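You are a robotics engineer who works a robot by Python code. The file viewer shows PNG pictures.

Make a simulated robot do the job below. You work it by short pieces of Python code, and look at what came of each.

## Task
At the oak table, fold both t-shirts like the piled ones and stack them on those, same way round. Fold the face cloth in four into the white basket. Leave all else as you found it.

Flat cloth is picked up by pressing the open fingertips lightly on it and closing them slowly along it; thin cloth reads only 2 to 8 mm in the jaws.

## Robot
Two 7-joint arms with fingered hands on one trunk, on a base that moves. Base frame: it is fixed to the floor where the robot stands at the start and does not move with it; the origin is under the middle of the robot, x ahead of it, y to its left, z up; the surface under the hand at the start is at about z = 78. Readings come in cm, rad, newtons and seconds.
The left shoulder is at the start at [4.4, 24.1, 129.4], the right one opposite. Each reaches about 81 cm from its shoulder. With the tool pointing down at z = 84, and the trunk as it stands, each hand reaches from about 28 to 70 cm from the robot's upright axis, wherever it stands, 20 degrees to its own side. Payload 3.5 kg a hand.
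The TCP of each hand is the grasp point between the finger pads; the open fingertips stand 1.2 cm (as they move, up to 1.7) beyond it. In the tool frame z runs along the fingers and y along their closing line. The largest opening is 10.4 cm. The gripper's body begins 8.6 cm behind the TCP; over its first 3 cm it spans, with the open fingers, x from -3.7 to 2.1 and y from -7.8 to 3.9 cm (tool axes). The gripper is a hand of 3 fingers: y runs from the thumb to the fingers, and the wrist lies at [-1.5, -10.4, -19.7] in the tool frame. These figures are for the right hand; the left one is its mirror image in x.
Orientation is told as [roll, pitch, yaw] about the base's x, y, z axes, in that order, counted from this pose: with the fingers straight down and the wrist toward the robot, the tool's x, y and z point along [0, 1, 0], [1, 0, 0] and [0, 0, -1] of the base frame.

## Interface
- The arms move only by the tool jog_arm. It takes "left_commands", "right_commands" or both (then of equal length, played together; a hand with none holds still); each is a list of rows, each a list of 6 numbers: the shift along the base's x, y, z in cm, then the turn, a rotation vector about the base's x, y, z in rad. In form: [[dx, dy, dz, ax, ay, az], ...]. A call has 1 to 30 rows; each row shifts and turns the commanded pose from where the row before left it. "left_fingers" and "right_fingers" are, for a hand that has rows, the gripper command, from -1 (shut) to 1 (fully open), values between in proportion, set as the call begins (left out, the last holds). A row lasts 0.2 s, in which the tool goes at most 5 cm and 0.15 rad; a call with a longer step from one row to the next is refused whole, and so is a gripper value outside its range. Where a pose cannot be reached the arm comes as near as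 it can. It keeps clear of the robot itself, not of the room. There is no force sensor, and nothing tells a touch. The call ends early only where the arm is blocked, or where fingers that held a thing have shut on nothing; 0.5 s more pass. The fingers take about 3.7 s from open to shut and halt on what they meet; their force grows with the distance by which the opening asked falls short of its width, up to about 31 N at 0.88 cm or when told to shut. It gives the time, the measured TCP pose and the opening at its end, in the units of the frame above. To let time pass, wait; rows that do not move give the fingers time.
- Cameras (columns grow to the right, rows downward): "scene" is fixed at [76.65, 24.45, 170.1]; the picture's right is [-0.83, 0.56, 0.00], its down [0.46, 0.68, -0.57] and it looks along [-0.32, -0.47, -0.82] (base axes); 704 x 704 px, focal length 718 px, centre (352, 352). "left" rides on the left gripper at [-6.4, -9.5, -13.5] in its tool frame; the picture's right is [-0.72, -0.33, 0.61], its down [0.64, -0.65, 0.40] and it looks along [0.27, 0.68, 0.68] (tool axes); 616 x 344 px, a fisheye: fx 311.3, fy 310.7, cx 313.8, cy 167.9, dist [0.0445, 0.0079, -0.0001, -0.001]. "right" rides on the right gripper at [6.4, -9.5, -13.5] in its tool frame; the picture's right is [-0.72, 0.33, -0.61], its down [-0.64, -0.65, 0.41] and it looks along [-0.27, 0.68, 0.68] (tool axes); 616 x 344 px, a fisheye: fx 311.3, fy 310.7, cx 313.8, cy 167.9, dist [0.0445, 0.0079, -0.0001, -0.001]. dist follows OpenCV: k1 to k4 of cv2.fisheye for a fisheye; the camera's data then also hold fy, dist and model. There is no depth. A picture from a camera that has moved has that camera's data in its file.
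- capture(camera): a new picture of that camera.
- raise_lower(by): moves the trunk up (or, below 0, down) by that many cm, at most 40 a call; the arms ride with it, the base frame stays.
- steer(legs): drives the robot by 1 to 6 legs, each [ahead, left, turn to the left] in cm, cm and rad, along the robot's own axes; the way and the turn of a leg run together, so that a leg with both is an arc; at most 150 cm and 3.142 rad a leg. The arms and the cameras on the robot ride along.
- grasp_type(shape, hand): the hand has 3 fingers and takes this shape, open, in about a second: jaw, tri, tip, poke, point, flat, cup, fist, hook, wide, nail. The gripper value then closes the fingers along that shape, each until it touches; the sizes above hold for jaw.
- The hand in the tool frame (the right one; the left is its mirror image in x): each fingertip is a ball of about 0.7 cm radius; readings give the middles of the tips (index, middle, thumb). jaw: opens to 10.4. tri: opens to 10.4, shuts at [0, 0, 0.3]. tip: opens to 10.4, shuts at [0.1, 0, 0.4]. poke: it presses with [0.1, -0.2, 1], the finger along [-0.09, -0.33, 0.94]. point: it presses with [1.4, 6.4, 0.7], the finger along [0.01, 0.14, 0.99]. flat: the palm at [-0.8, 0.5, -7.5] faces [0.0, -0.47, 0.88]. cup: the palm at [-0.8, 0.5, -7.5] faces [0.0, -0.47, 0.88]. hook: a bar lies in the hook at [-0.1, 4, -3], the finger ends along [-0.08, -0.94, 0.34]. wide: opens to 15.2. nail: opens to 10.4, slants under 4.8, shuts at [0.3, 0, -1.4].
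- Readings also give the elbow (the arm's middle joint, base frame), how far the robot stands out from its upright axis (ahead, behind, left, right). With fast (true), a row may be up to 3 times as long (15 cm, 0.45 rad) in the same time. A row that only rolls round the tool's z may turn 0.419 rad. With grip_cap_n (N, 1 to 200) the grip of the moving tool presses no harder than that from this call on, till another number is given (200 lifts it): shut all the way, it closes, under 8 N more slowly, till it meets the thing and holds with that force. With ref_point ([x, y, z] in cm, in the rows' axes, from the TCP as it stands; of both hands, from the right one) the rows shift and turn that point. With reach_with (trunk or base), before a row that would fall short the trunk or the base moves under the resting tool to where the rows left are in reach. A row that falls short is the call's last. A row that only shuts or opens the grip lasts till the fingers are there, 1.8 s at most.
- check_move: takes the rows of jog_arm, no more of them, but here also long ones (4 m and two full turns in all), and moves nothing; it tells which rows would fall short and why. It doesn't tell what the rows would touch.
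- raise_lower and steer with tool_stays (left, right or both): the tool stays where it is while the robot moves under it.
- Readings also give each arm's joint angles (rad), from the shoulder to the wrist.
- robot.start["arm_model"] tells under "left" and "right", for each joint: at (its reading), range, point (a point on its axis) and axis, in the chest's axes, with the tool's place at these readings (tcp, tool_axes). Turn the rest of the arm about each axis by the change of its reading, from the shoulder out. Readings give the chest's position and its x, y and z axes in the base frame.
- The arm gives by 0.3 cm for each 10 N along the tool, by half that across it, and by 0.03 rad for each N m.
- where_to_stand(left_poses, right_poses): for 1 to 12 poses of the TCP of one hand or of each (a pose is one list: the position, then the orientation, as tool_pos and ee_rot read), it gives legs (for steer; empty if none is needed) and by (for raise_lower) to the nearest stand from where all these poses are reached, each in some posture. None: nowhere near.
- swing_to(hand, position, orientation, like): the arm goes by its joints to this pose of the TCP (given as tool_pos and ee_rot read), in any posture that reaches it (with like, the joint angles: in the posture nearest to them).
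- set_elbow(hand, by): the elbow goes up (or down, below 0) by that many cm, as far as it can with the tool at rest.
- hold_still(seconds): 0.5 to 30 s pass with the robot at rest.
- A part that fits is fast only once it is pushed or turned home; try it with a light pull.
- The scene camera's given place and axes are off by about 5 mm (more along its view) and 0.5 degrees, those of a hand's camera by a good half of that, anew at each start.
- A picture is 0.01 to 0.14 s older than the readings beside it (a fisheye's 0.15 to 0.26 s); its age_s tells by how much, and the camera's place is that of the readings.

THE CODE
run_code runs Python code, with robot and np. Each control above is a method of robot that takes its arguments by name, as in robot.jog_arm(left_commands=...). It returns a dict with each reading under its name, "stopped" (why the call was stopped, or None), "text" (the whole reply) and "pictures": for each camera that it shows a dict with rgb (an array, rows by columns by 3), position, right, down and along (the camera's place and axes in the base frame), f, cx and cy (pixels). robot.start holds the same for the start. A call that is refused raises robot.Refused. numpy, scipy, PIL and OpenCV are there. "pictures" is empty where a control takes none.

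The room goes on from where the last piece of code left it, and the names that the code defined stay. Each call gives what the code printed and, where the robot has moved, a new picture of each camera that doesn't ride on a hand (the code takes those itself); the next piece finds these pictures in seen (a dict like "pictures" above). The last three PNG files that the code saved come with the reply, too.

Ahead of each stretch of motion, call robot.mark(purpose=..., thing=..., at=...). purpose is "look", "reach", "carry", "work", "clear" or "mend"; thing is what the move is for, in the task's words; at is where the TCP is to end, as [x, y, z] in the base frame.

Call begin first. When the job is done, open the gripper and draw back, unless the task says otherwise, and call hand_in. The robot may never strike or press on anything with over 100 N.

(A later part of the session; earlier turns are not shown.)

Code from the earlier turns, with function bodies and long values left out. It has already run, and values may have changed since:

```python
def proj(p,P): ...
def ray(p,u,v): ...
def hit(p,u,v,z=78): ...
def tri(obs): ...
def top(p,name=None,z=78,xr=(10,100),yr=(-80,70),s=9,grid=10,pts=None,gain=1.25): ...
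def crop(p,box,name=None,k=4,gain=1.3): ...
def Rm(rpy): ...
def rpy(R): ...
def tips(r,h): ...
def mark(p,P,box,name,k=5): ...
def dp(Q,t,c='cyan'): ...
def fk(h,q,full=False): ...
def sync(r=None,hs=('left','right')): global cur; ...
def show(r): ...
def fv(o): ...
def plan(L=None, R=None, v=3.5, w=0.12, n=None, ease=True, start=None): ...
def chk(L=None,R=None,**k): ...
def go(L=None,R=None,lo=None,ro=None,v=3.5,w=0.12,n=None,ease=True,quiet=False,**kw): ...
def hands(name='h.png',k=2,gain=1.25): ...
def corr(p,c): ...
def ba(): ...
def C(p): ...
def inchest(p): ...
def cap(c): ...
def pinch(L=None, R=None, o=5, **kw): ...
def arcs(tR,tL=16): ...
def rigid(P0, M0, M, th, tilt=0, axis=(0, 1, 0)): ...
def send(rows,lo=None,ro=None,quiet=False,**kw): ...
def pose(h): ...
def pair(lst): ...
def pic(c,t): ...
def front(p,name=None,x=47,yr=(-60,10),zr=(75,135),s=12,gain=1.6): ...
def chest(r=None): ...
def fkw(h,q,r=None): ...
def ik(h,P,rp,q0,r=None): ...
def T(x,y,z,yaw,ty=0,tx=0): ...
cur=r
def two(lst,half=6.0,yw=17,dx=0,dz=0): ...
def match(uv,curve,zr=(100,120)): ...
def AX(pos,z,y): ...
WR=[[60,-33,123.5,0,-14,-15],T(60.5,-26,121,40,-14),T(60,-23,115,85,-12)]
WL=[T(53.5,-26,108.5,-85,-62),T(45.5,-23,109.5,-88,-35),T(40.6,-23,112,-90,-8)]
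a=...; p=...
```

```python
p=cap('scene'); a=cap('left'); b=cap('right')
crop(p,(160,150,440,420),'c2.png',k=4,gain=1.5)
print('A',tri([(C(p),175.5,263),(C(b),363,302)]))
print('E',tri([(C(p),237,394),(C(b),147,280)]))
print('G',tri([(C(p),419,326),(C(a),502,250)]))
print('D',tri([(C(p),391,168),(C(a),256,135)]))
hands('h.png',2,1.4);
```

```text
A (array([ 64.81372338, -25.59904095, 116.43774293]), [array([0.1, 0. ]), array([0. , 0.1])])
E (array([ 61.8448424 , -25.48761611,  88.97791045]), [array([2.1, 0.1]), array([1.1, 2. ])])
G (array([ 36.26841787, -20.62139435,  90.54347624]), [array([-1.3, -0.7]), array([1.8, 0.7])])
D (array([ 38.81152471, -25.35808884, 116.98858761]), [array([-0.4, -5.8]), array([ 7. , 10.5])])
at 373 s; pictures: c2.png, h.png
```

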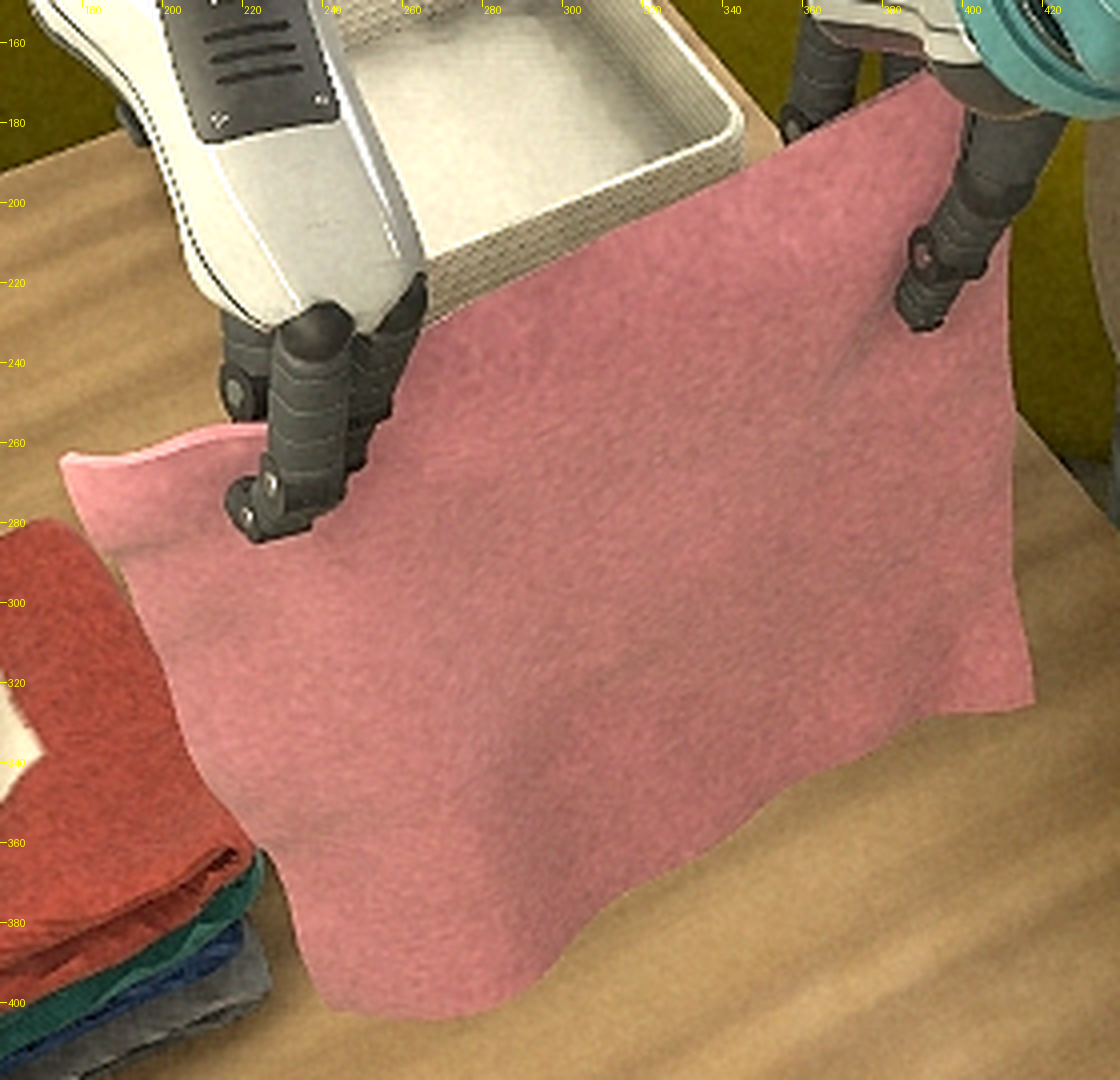

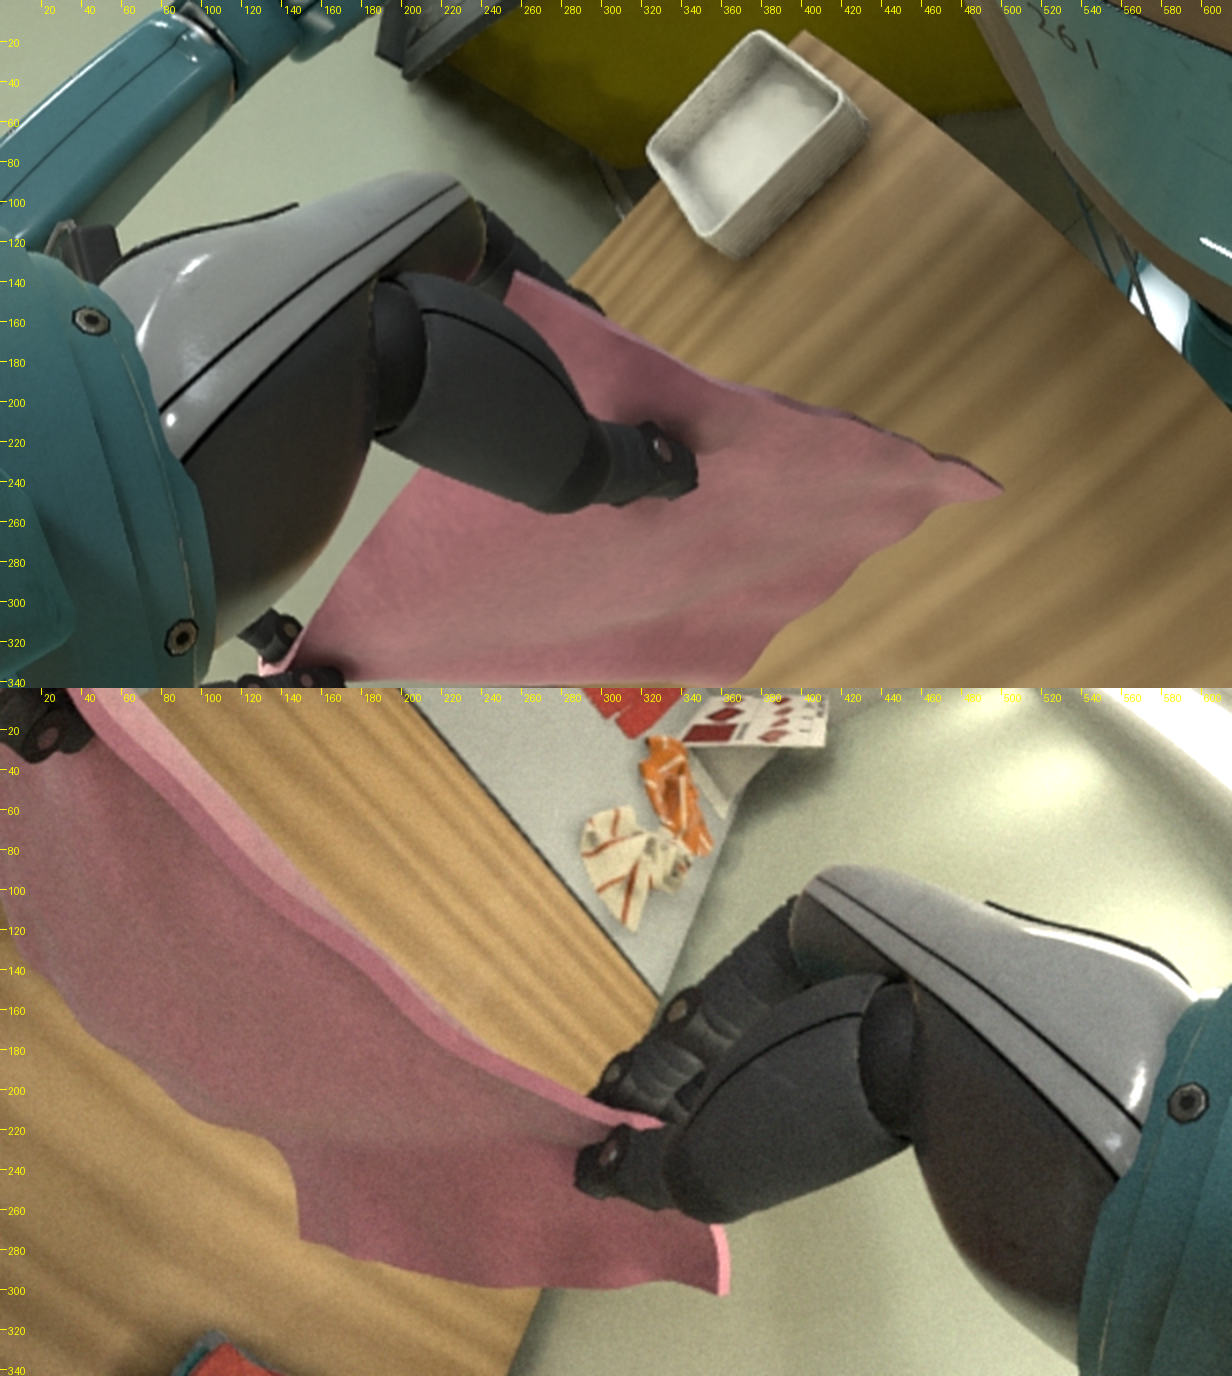

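```python
xl,xr=38.3,57.6
WR=[T(xr+.5,-24.5,108,86,-10),T(xr,-21,103.2,87,-8,-2),T(xr,-13.5,98,87,-8,-6),T(xr,-7,92,87,-8,-8),T(xr,-3.5,87.5,87,-8,-8)]
WL=[T(xl+.5,-24.5,104.3,-90,-5),T(xl,-21.5,99.5,-90,-2,-3),T(xl,-15,94.5,-90,0,-9),T(xl,-9,88.7,-90,0,-13),T(xl,-5.8,84.5,-90,0,-15)]
FR=[T(xr,-8,90,87,-8,0),T(xr,-15,87.5,87,-8,8),T(xr,-20.5,81.5,87,-8,12)]
FL=[T(xl,-8.5,86.3,-90,0,0),T(xl,-13,84.7,-90,3,15),T(xl,-16.8,81.2,-90,5,30)]
chk(WL+FL,WR+FR,v=2.8)
if chk(WL,WR,v=2.8):
    go(WL,WR,v=2.8); print(cur['left_elbow'],cur['right_elbow'])
    p=cap('scene'); a,b=hands('h.png',2,1.4); top(C(p),'t.png',z=78.6,xr=(25,72),yr=(-40,10),s=20,grid=5,gain=1.4)
```

```text
23 rows: right hand would fall short: row 14 (row 14: joint 2 at its end (1 is at the shoulder); short by 2.5 cm and 0.0 rad; another posture of the arm reaches the last pose; with reach_with the robot looks for a place from which the rows are in reach)
15 rows: right hand would fall short: row 14, 15 (row 14: joint 2 at its end (1 is at the shoulder); short by 1.8 cm and 0.0 rad; the last pose is in reach with the trunk moved by -10.0 cm; with reach_with the robot looks for a place from which the rows are in reach)
at 373 s; pictures: scene
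```

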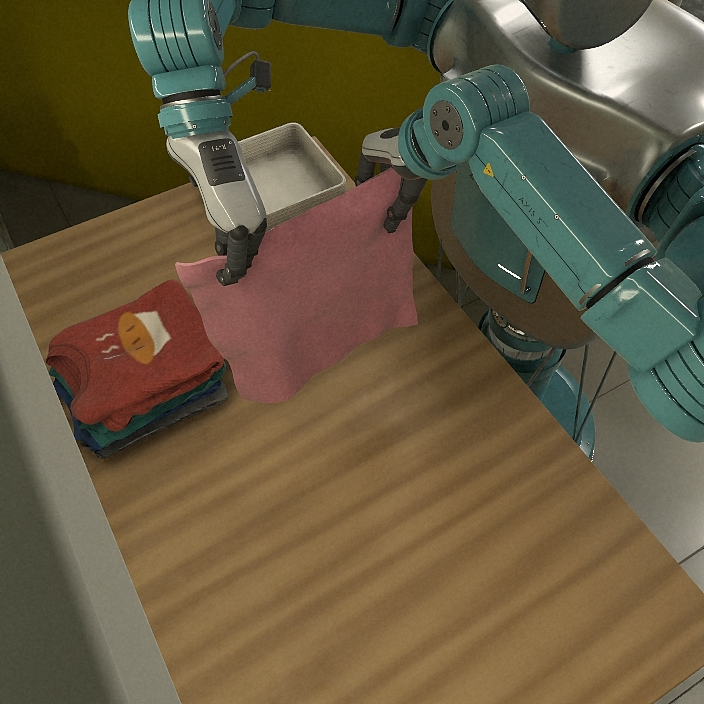

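```python
WR=[T(xr+.5,-25.3,108,86,-10),T(xr,-22.3,103.2,87,-8,0),T(xr,-15,98,87,-8,0),T(xr,-8.7,92.3,87,-8,0),T(xr,-5.5,88,87,-8,0)]
WL=[T(xl+.5,-25.3,104.3,-90,-5),T(xl,-22.8,99.5,-90,-2,-3),T(xl,-16.5,94.5,-90,0,-8),T(xl,-10.6,89,-90,0,-11),T(xl,-7.5,85,-90,0,-12)]
if chk(WL,WR,v=2.8):
    go(WL,WR,v=2.8); print(cur['left_elbow'],cur['right_elbow'])
    p=cap('scene'); a,b=hands('h.png',2,1.4); top(C(p),'t.png',z=78.6,xr=(25,72),yr=(-40,10),s=20,grid=5,gain=1.4)
```

```text
15 rows: every row is in reach
t 376.4 stopped None base [3.93, -25.89, 0.007] chest [10.42, -26.05, 114.63]
  left [38.32, -7.49, 84.96] [  0.  -12.  -90.1] open 0.0 err [ 0.02  0.01 -0.04] tips [[-0.72, 0.4, 0.36], [1.1, 0.25, 0.44], [-0.03, -1.01, 0.43]] q [ 1.35  1.31 -1.58  2.2   2.   -0.72 -1.08]
  right [57.48, -5.43, 87.94] [-8.  -0.6 87. ] open 0.0 err [-0.12  0.07 -0.06] tips [[0.66, -0.01, 0.28], [-1.0, 0.16, 0.52], [-0.24, -1.01, 0.41]] q [ 1.62 -0.26 -1.61  0.83  1.68 -0.83 -0.55]
[21.7, 26.5, 110.1] [40.6, -39.4, 110.4]
at 377 s; pictures: scene, h.png, t.png
```

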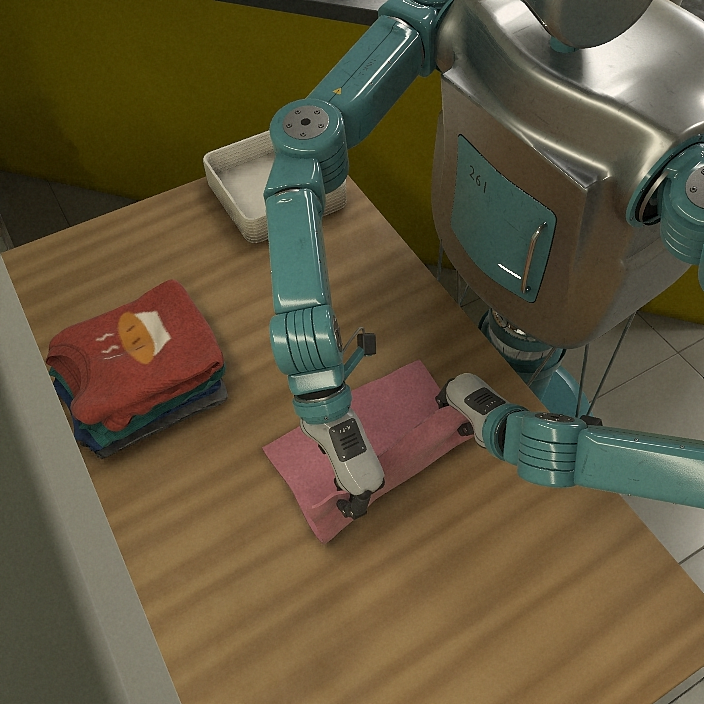

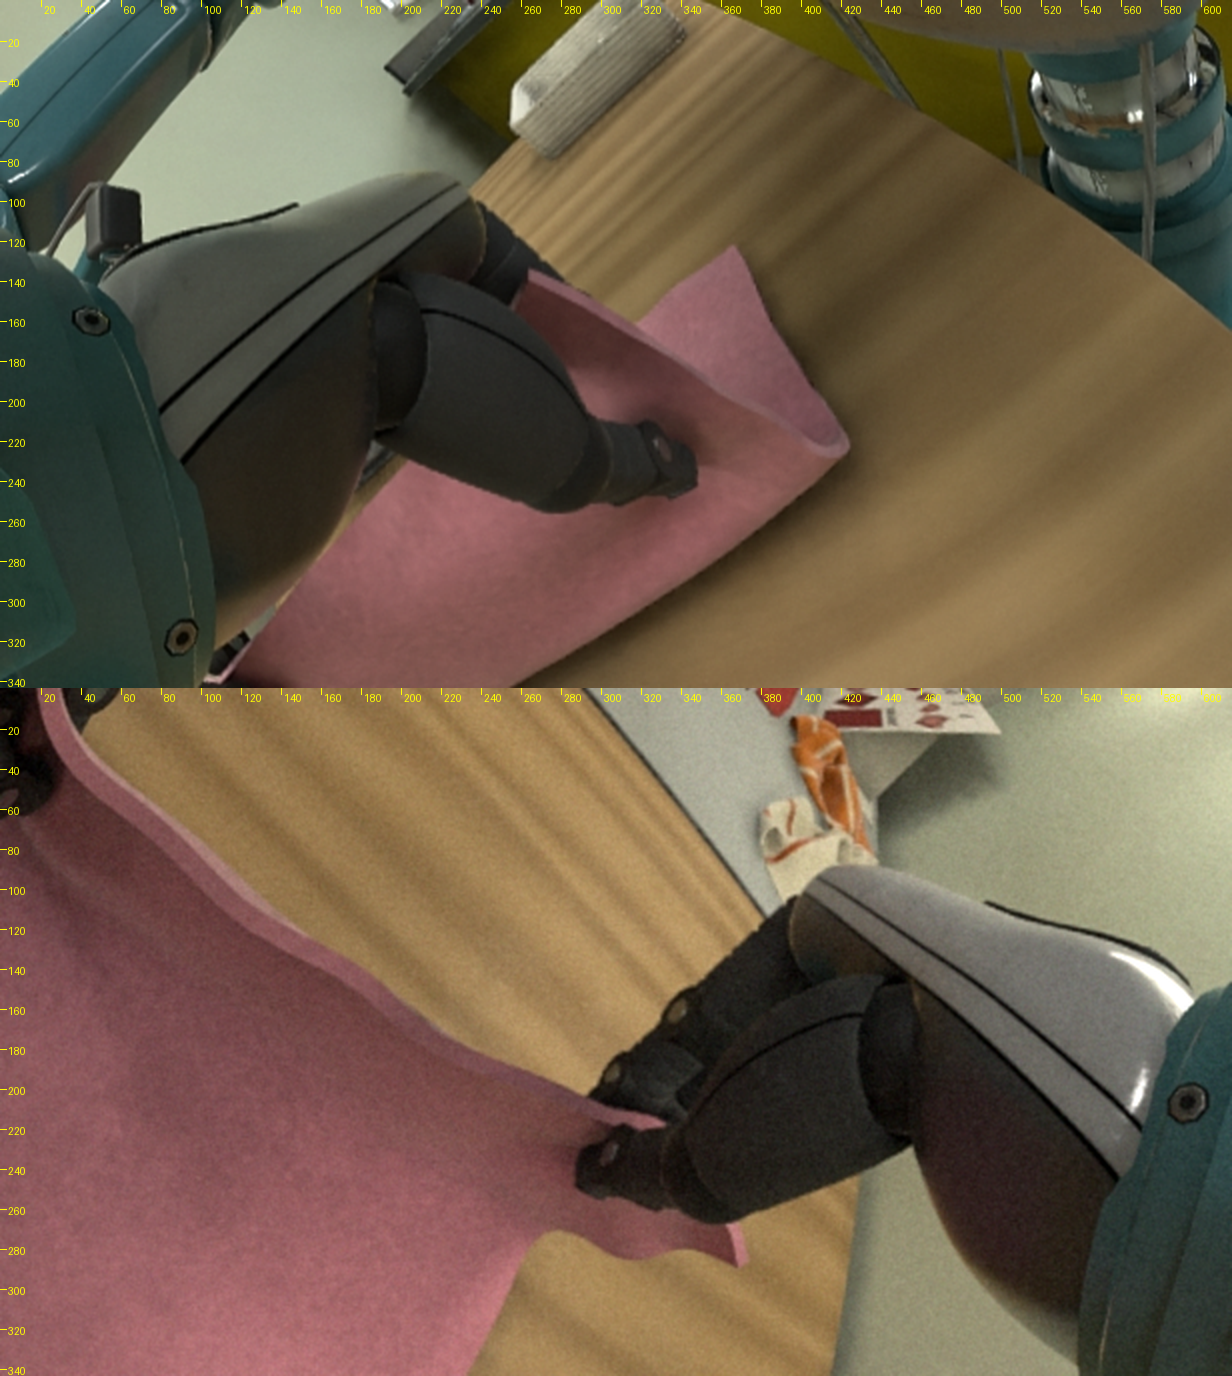

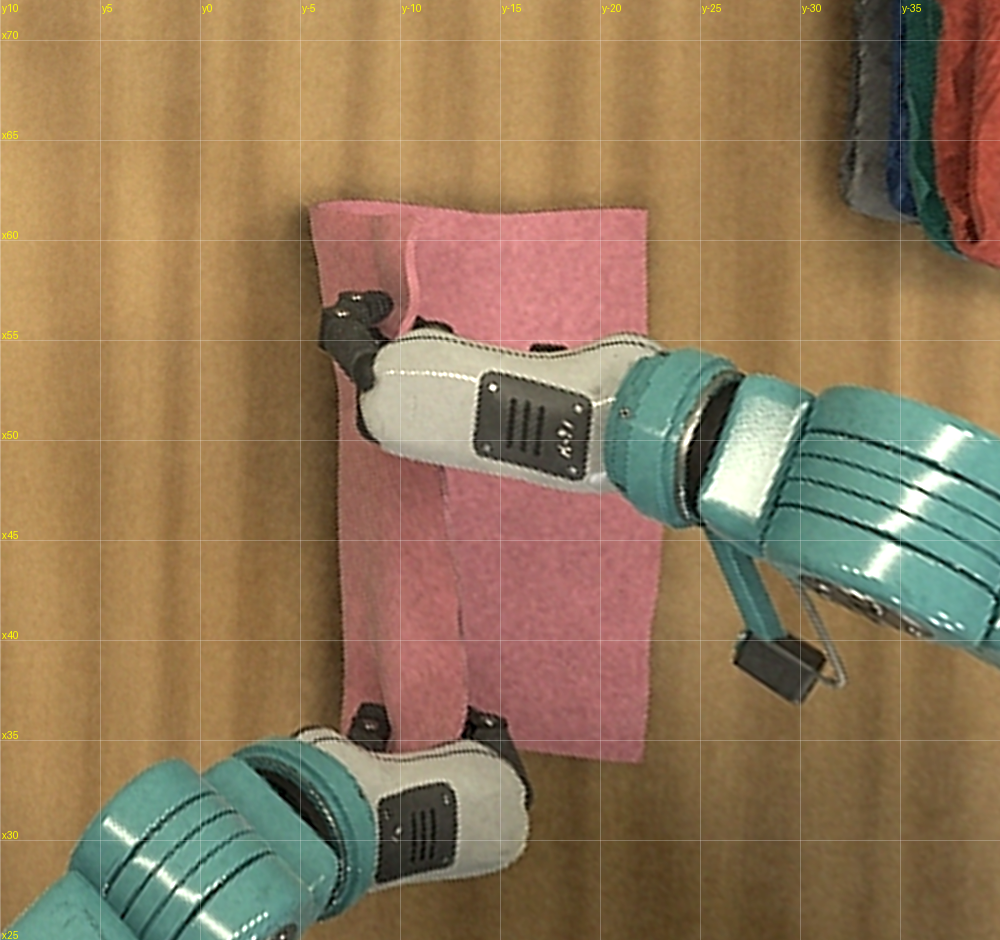

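```python
xl,xr=37.1,56.3
FR=[T(57.1,-10.5,88.8,87,-7,3),T(xr+.2,-16.5,86,87,-5,10),T(xr,-20.2,81.3,87,-4,15)]
FL=[T(37.9,-10,85.4,-90,0,2),T(xl+.2,-13.8,83.8,-90,0,18),T(xl,-16.3,81.3,-90,0,33)]
if chk(FL,FR,v=2.2):
    go(FL,FR,v=2.2); print(cur['left_elbow'],cur['right_elbow'])
    p=cap('scene'); a,b=hands('h.png',2,1.4); top(C(p),'t.png',z=79,xr=(25,72),yr=(-40,10),s=20,grid=5,gain=1.4)
```

```text
10 rows: every row is in reach
t 379.1 stopped None base [3.93, -25.89, 0.007] chest [10.44, -26.04, 114.58]
  left [37.19, -16.37, 81.27] [  0.1  33.  -89.6] open 0.0 err [ 0.09 -0.07 -0.03] tips [[-0.69, 0.34, 0.38], [1.1, 0.25, 0.44], [0.02, -1.15, 0.34]] q [ 1.58  0.46 -1.79  2.14  1.26 -1.34  0.16]
  right [56.17, -20.19, 81.25] [ -3.2 -15.   86.8] open 0.0 err [-0.13  0.01 -0.05] tips [[0.66, -0.01, 0.28], [-0.94, -0.09, 0.53], [-0.24, -1.01, 0.41]] q [ 1.32  0.35 -1.47  1.37  1.74 -0.66 -0.8 ]
[40.0, 9.1, 108.9] [39.3, -57.6, 102.2]
at 379 s; pictures: scene, h.png, t.png
```

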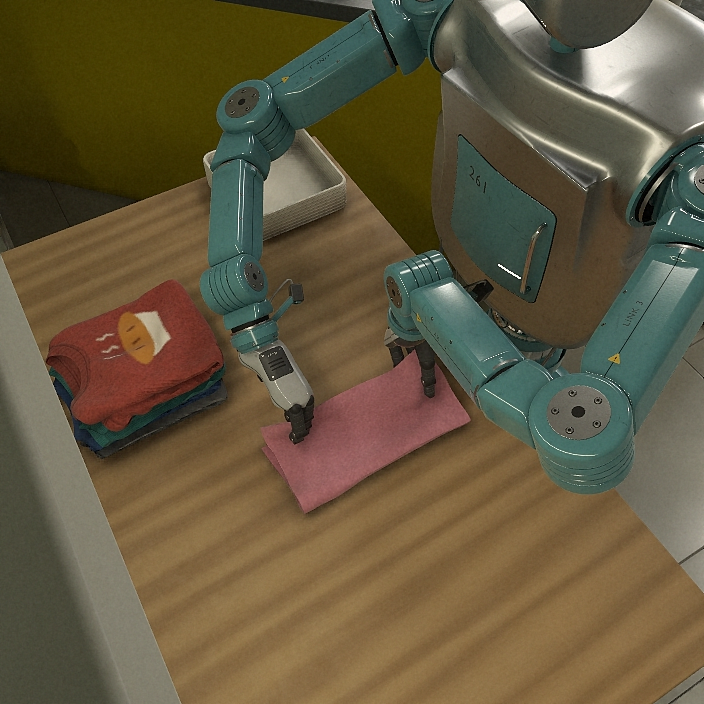

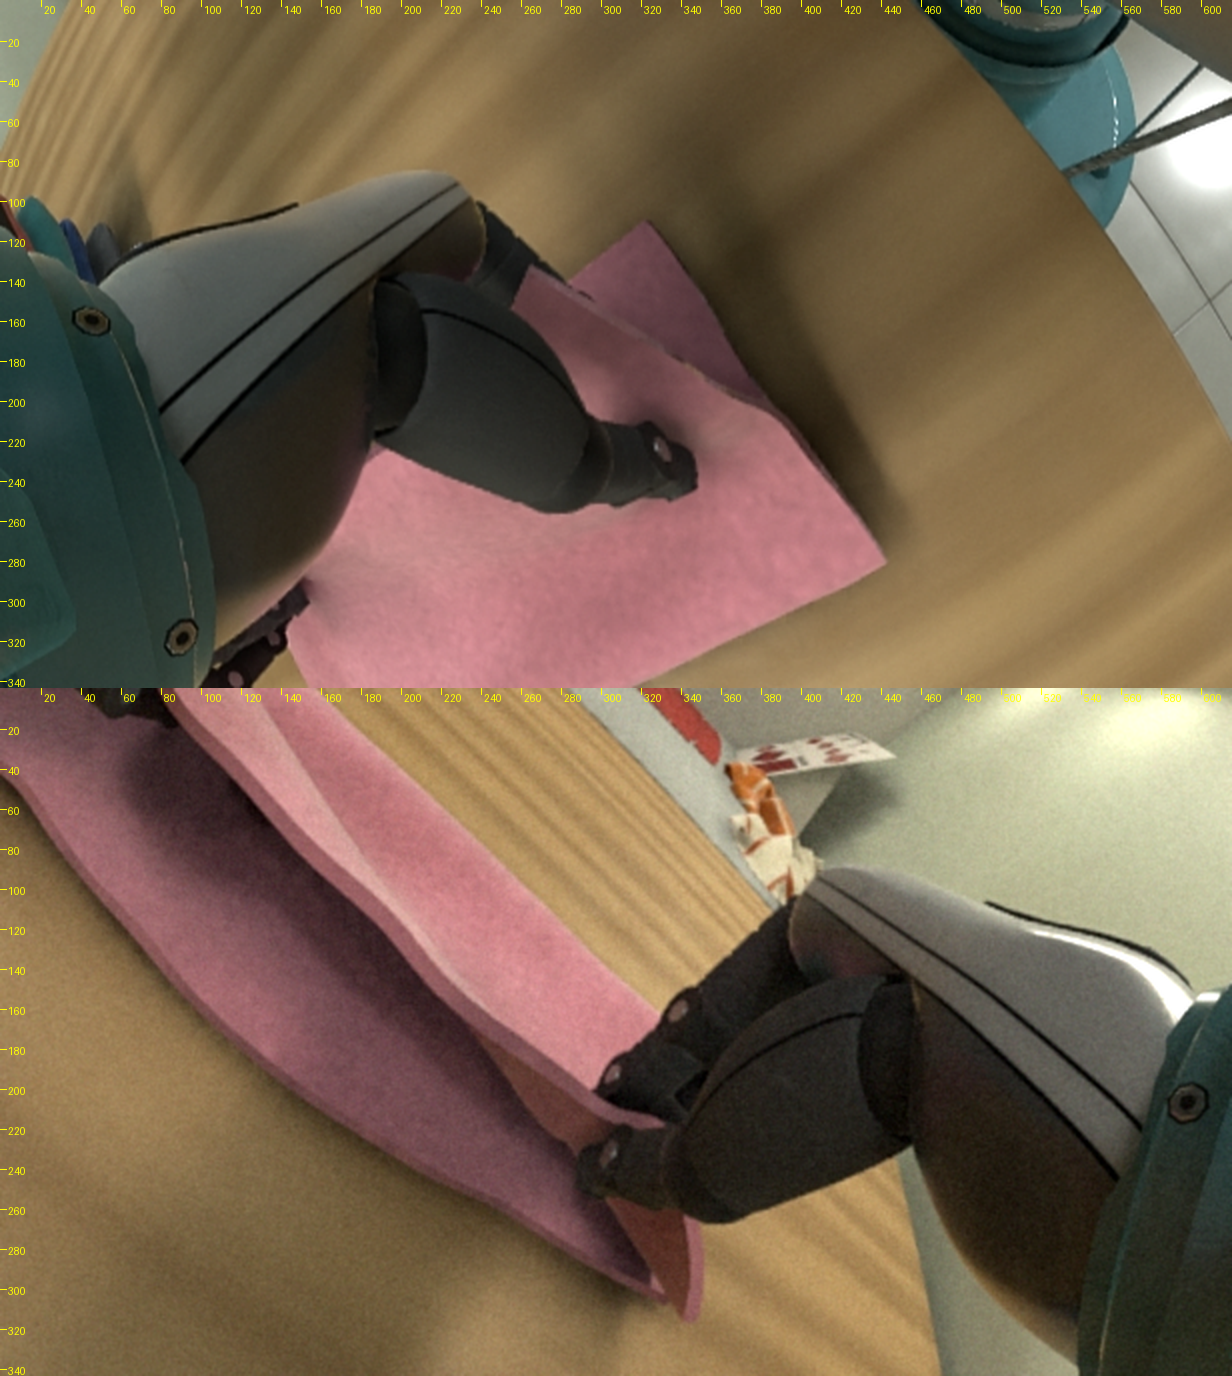

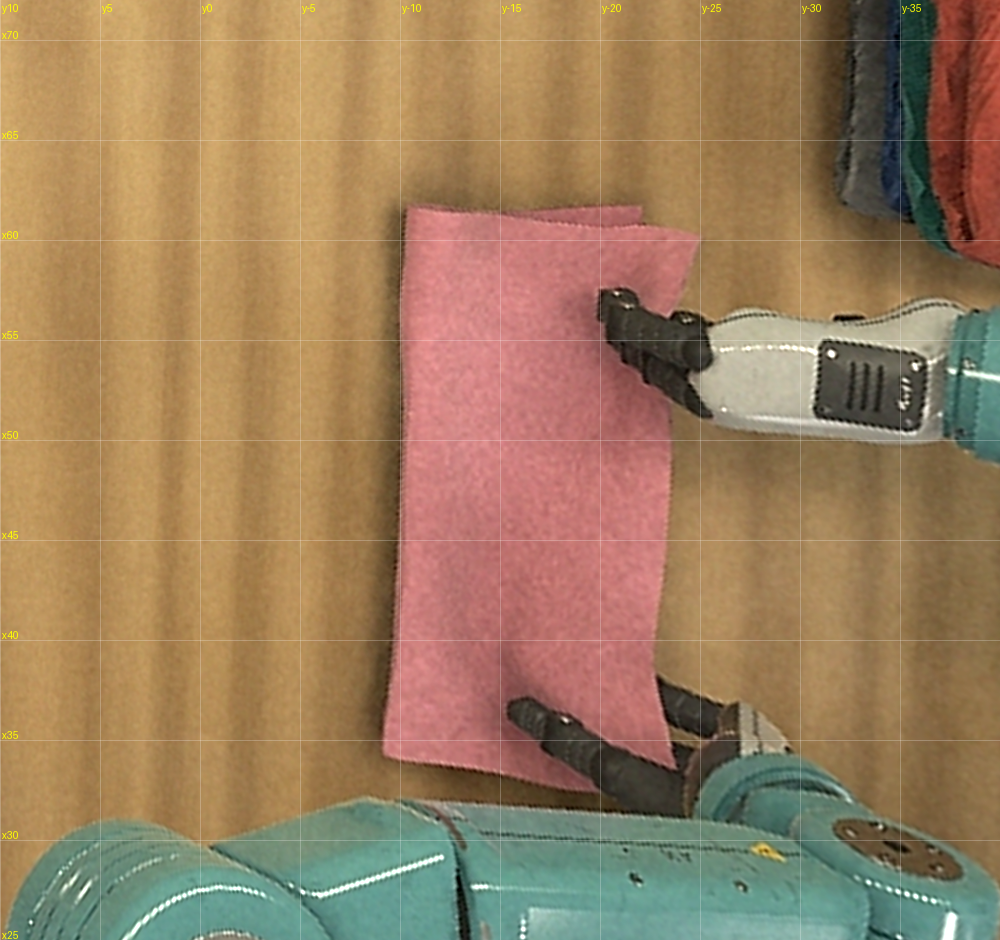

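```python
crop(p,(250,340,480,520),'c2.png',k=5,gain=1.5)
print('A',tri([(C(p),261,427.5),(C(b),346,316)]))
print('E',tri([(C(p),262,448),(C(b),331,305)]))
print('G',hit(C(a),323,110,78.7))
print('crease near',tri([(C(p),470,420),(C(a),442,281)]))
print('D',tri([(C(p),415,349),(C(a),265,132)]))
print('crease far',hit(C(p),306,512,79))
```

```text
A (array([ 60.45354832, -23.85372087,  80.95675497]), [array([-0.1, -0. ]), array([-0.1, -0.2])])
E (array([ 61.50473687, -22.00239614,  78.78888411]), [array([0.6, 0.1]), array([0.7, 1. ])])
G [ 33.53174558 -22.33032514  78.7       ]
crease near (array([34.32843642, -9.23463985, 78.90184923]), [array([-0.3, -0. ]), array([0.6, 0.1])])
D (array([ 35.7136989 , -21.52218467,  83.76589758]), [array([-1.2, -1.7]), array([4.7, 3.9])])
crease far [ 61.41556969 -10.38104713  79.        ]
at 379 s; pictures: c2.png
```

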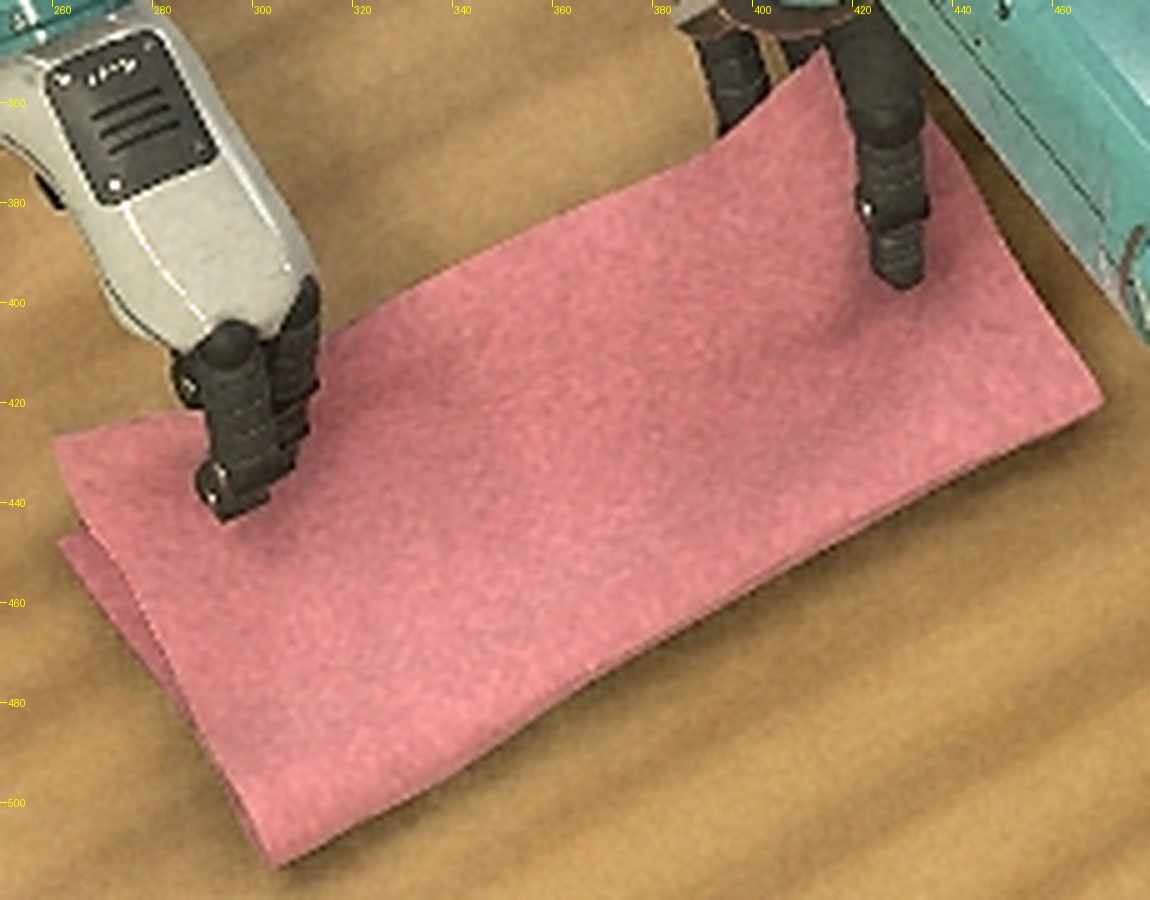

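```python
go([T(36.8,-15.6,81.2,-90,0,35)],[T(56.8,-18.1,81.0,87,-4,17)],n=4,quiet=True)
p=cap('scene'); a,b=hands('h.png',2,1.4); crop(p,(250,340,480,520),'c2.png',k=5,gain=1.5)
top(C(p),'t.png',z=79,xr=(25,72),yr=(-40,10),s=20,grid=5,gain=1.4)
```

```text
at 380 s; pictures: scene, h.png, c2.png, t.png
```

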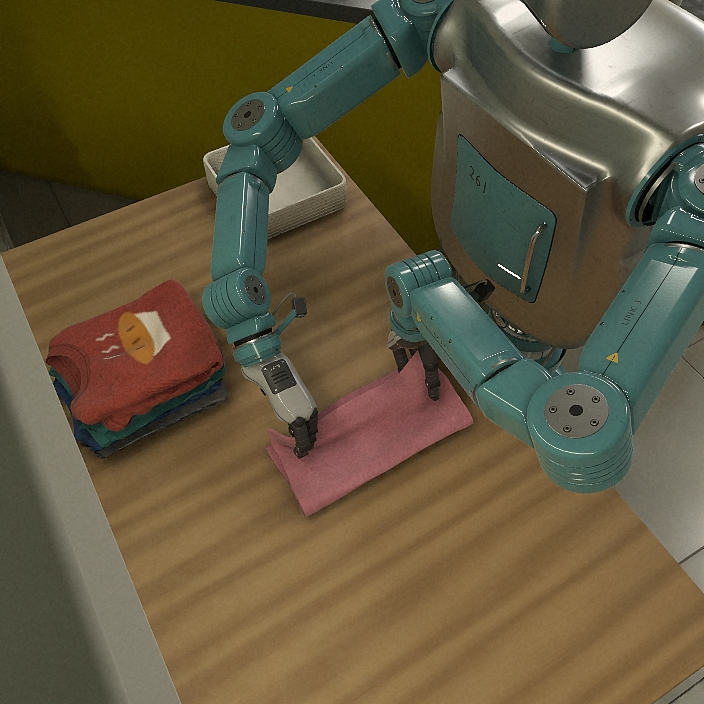

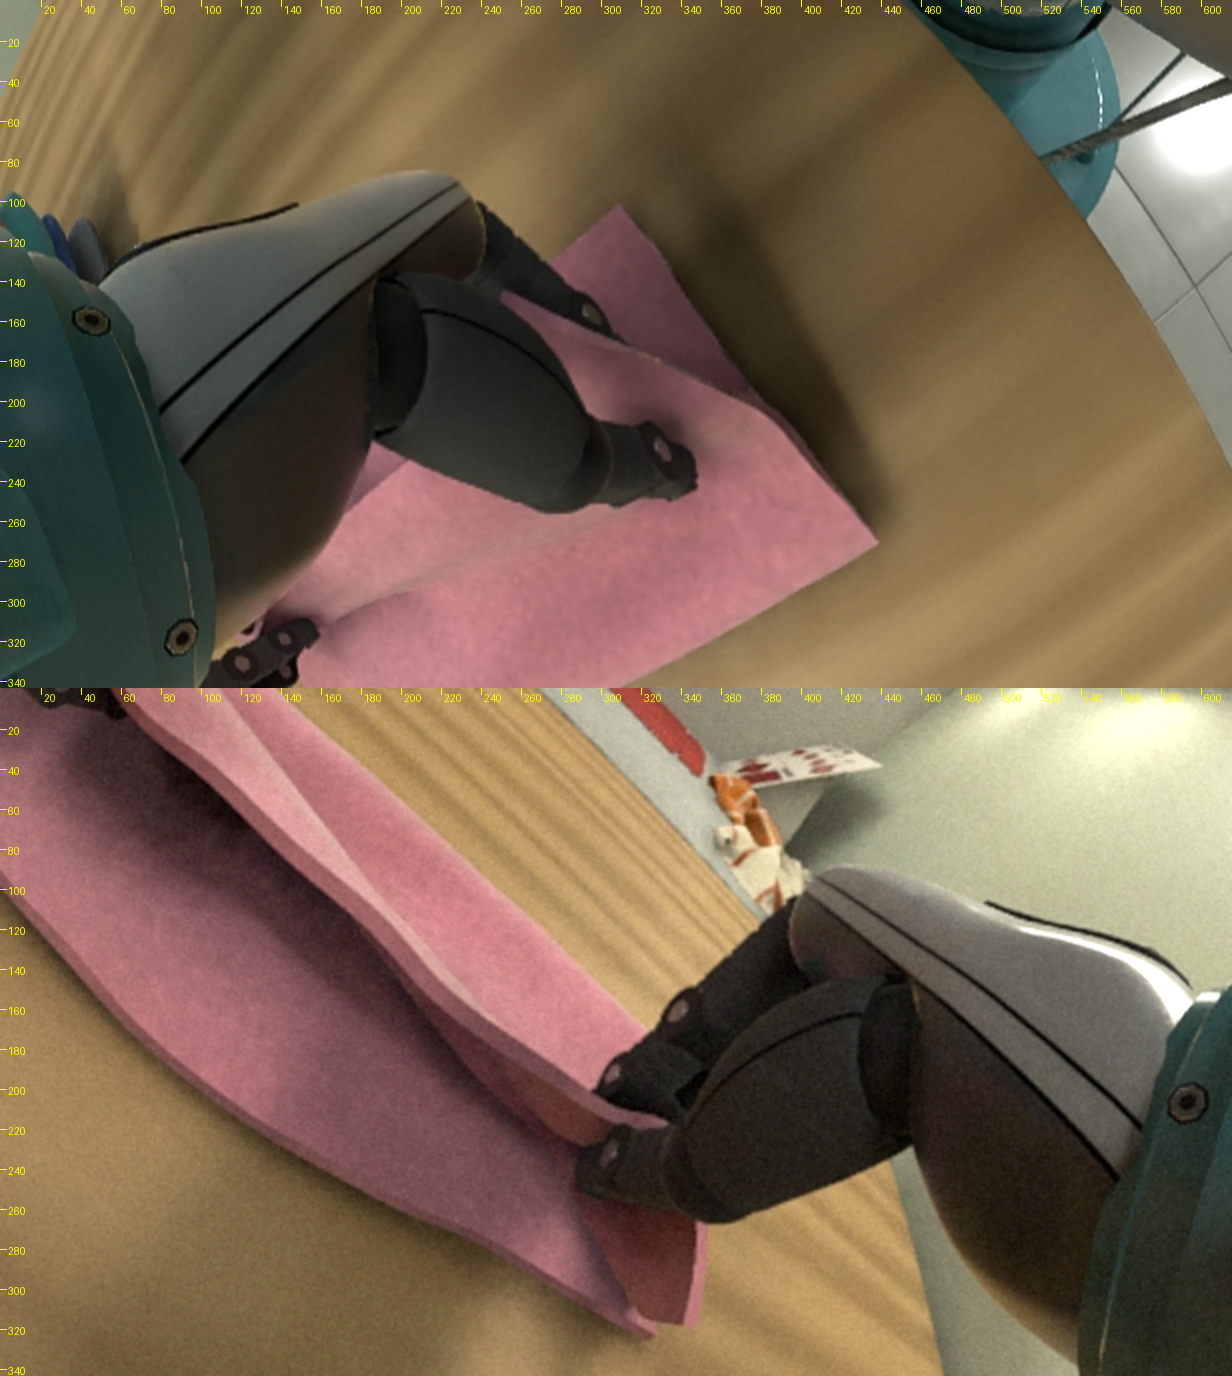

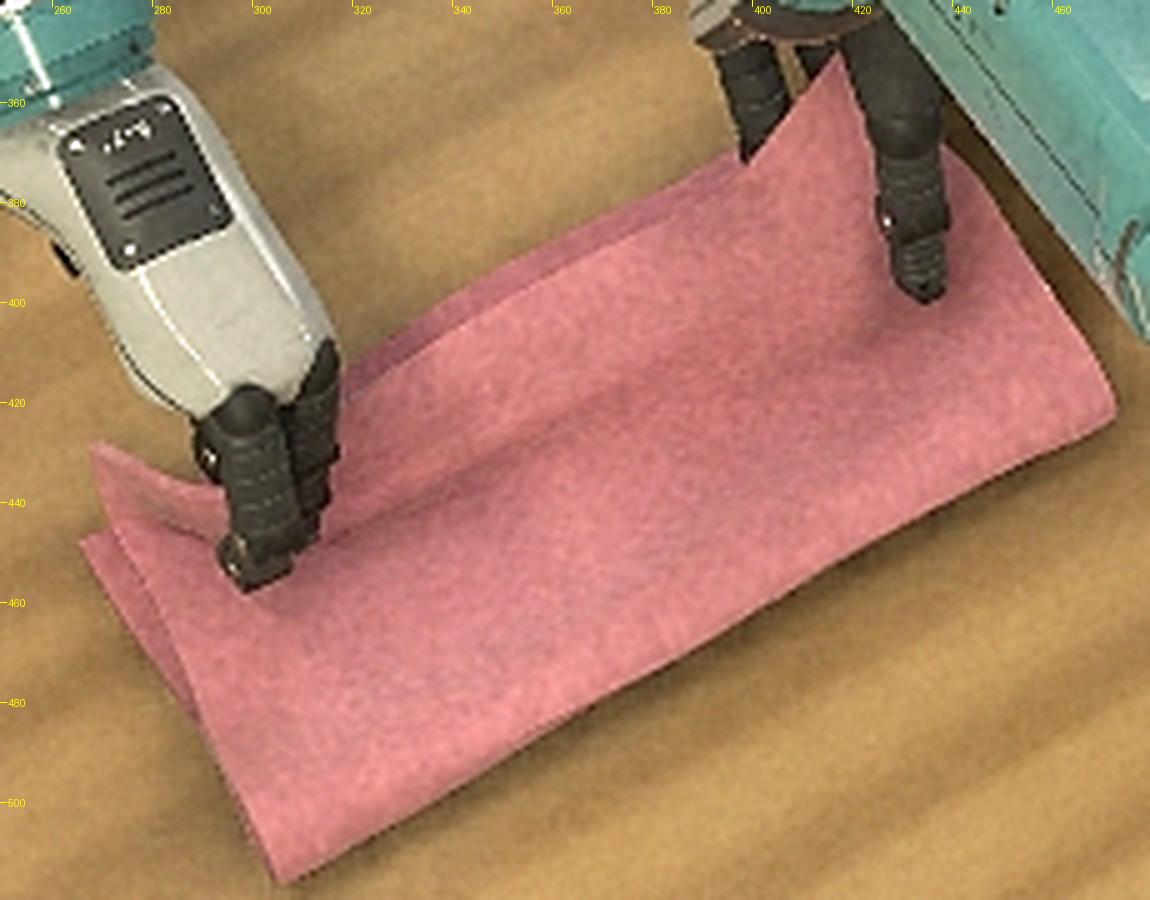

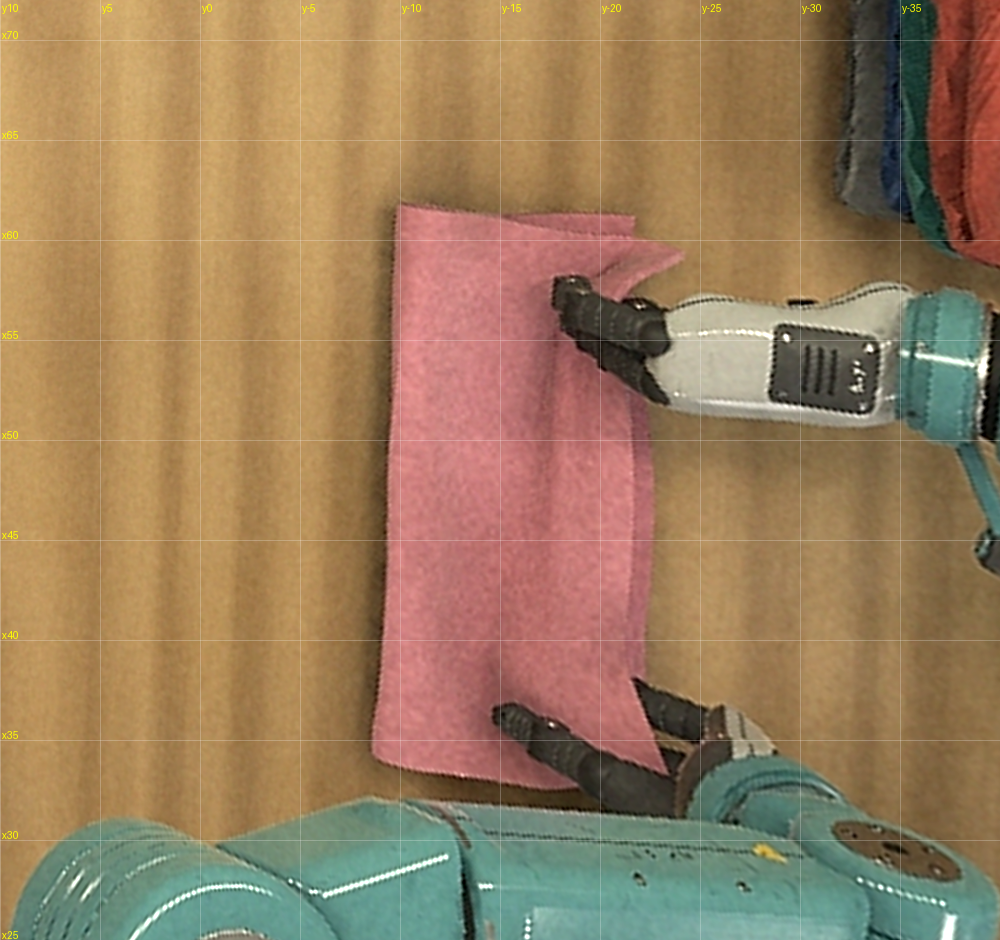

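```python
RL=[T(36.6,-17,81.4,-90,0,35),T(36.4,-20.8,81.6,-90,0,32),T(36.4,-23.3,82.5,-90,0,25),T(37,-23,87,-85,0,15)]
RR=[T(56.8,-19.3,81.2,87,-4,15),T(56.8,-21.3,81.3,87,-4,10),T(56.8,-22.3,82.3,85,-4,5),T(57.5,-21.5,86.5,75,-4,0)]
if chk(RL,RR,n=11):
    robot.mark(purpose='clear',thing='face cloth',at=RL[-1][:3])
    go(RL,RR,lo=3.5,ro=3.2,n=11)
    p=cap('scene'); a,b=hands('h.png',2,1.4)
    top(C(p),'t.png',z=79,xr=(25,72),yr=(-40,10),s=20,grid=5,gain=1.4)
```

```text
11 rows: every row is in reach
t 383.1 stopped None base [3.93, -25.89, 0.007] chest [10.43, -26.04, 114.6]
  left [37.07, -23.03, 87.04] [  1.3  14.8 -85. ] open 3.58 err [ 0.07 -0.03  0.04] tips [[-0.57, 2.44, 0.33], [1.05, 2.51, 0.39], [0.02, -2.46, 0.25]] q [ 1.58  0.5  -1.61  2.24  1.26 -1.2   0.27]
  right [57.45, -21.44, 86.44] [-3.8 -1.  74.7] open 3.39 err [-0.05  0.06 -0.06] tips [[0.58, 2.35, 0.4], [-1.08, 2.44, 0.36], [0.02, -2.45, 0.35]] q [ 1.58  0.31 -1.61  1.48  1.45 -0.8  -0.16]
at 383 s; pictures: scene, h.png, t.png
```

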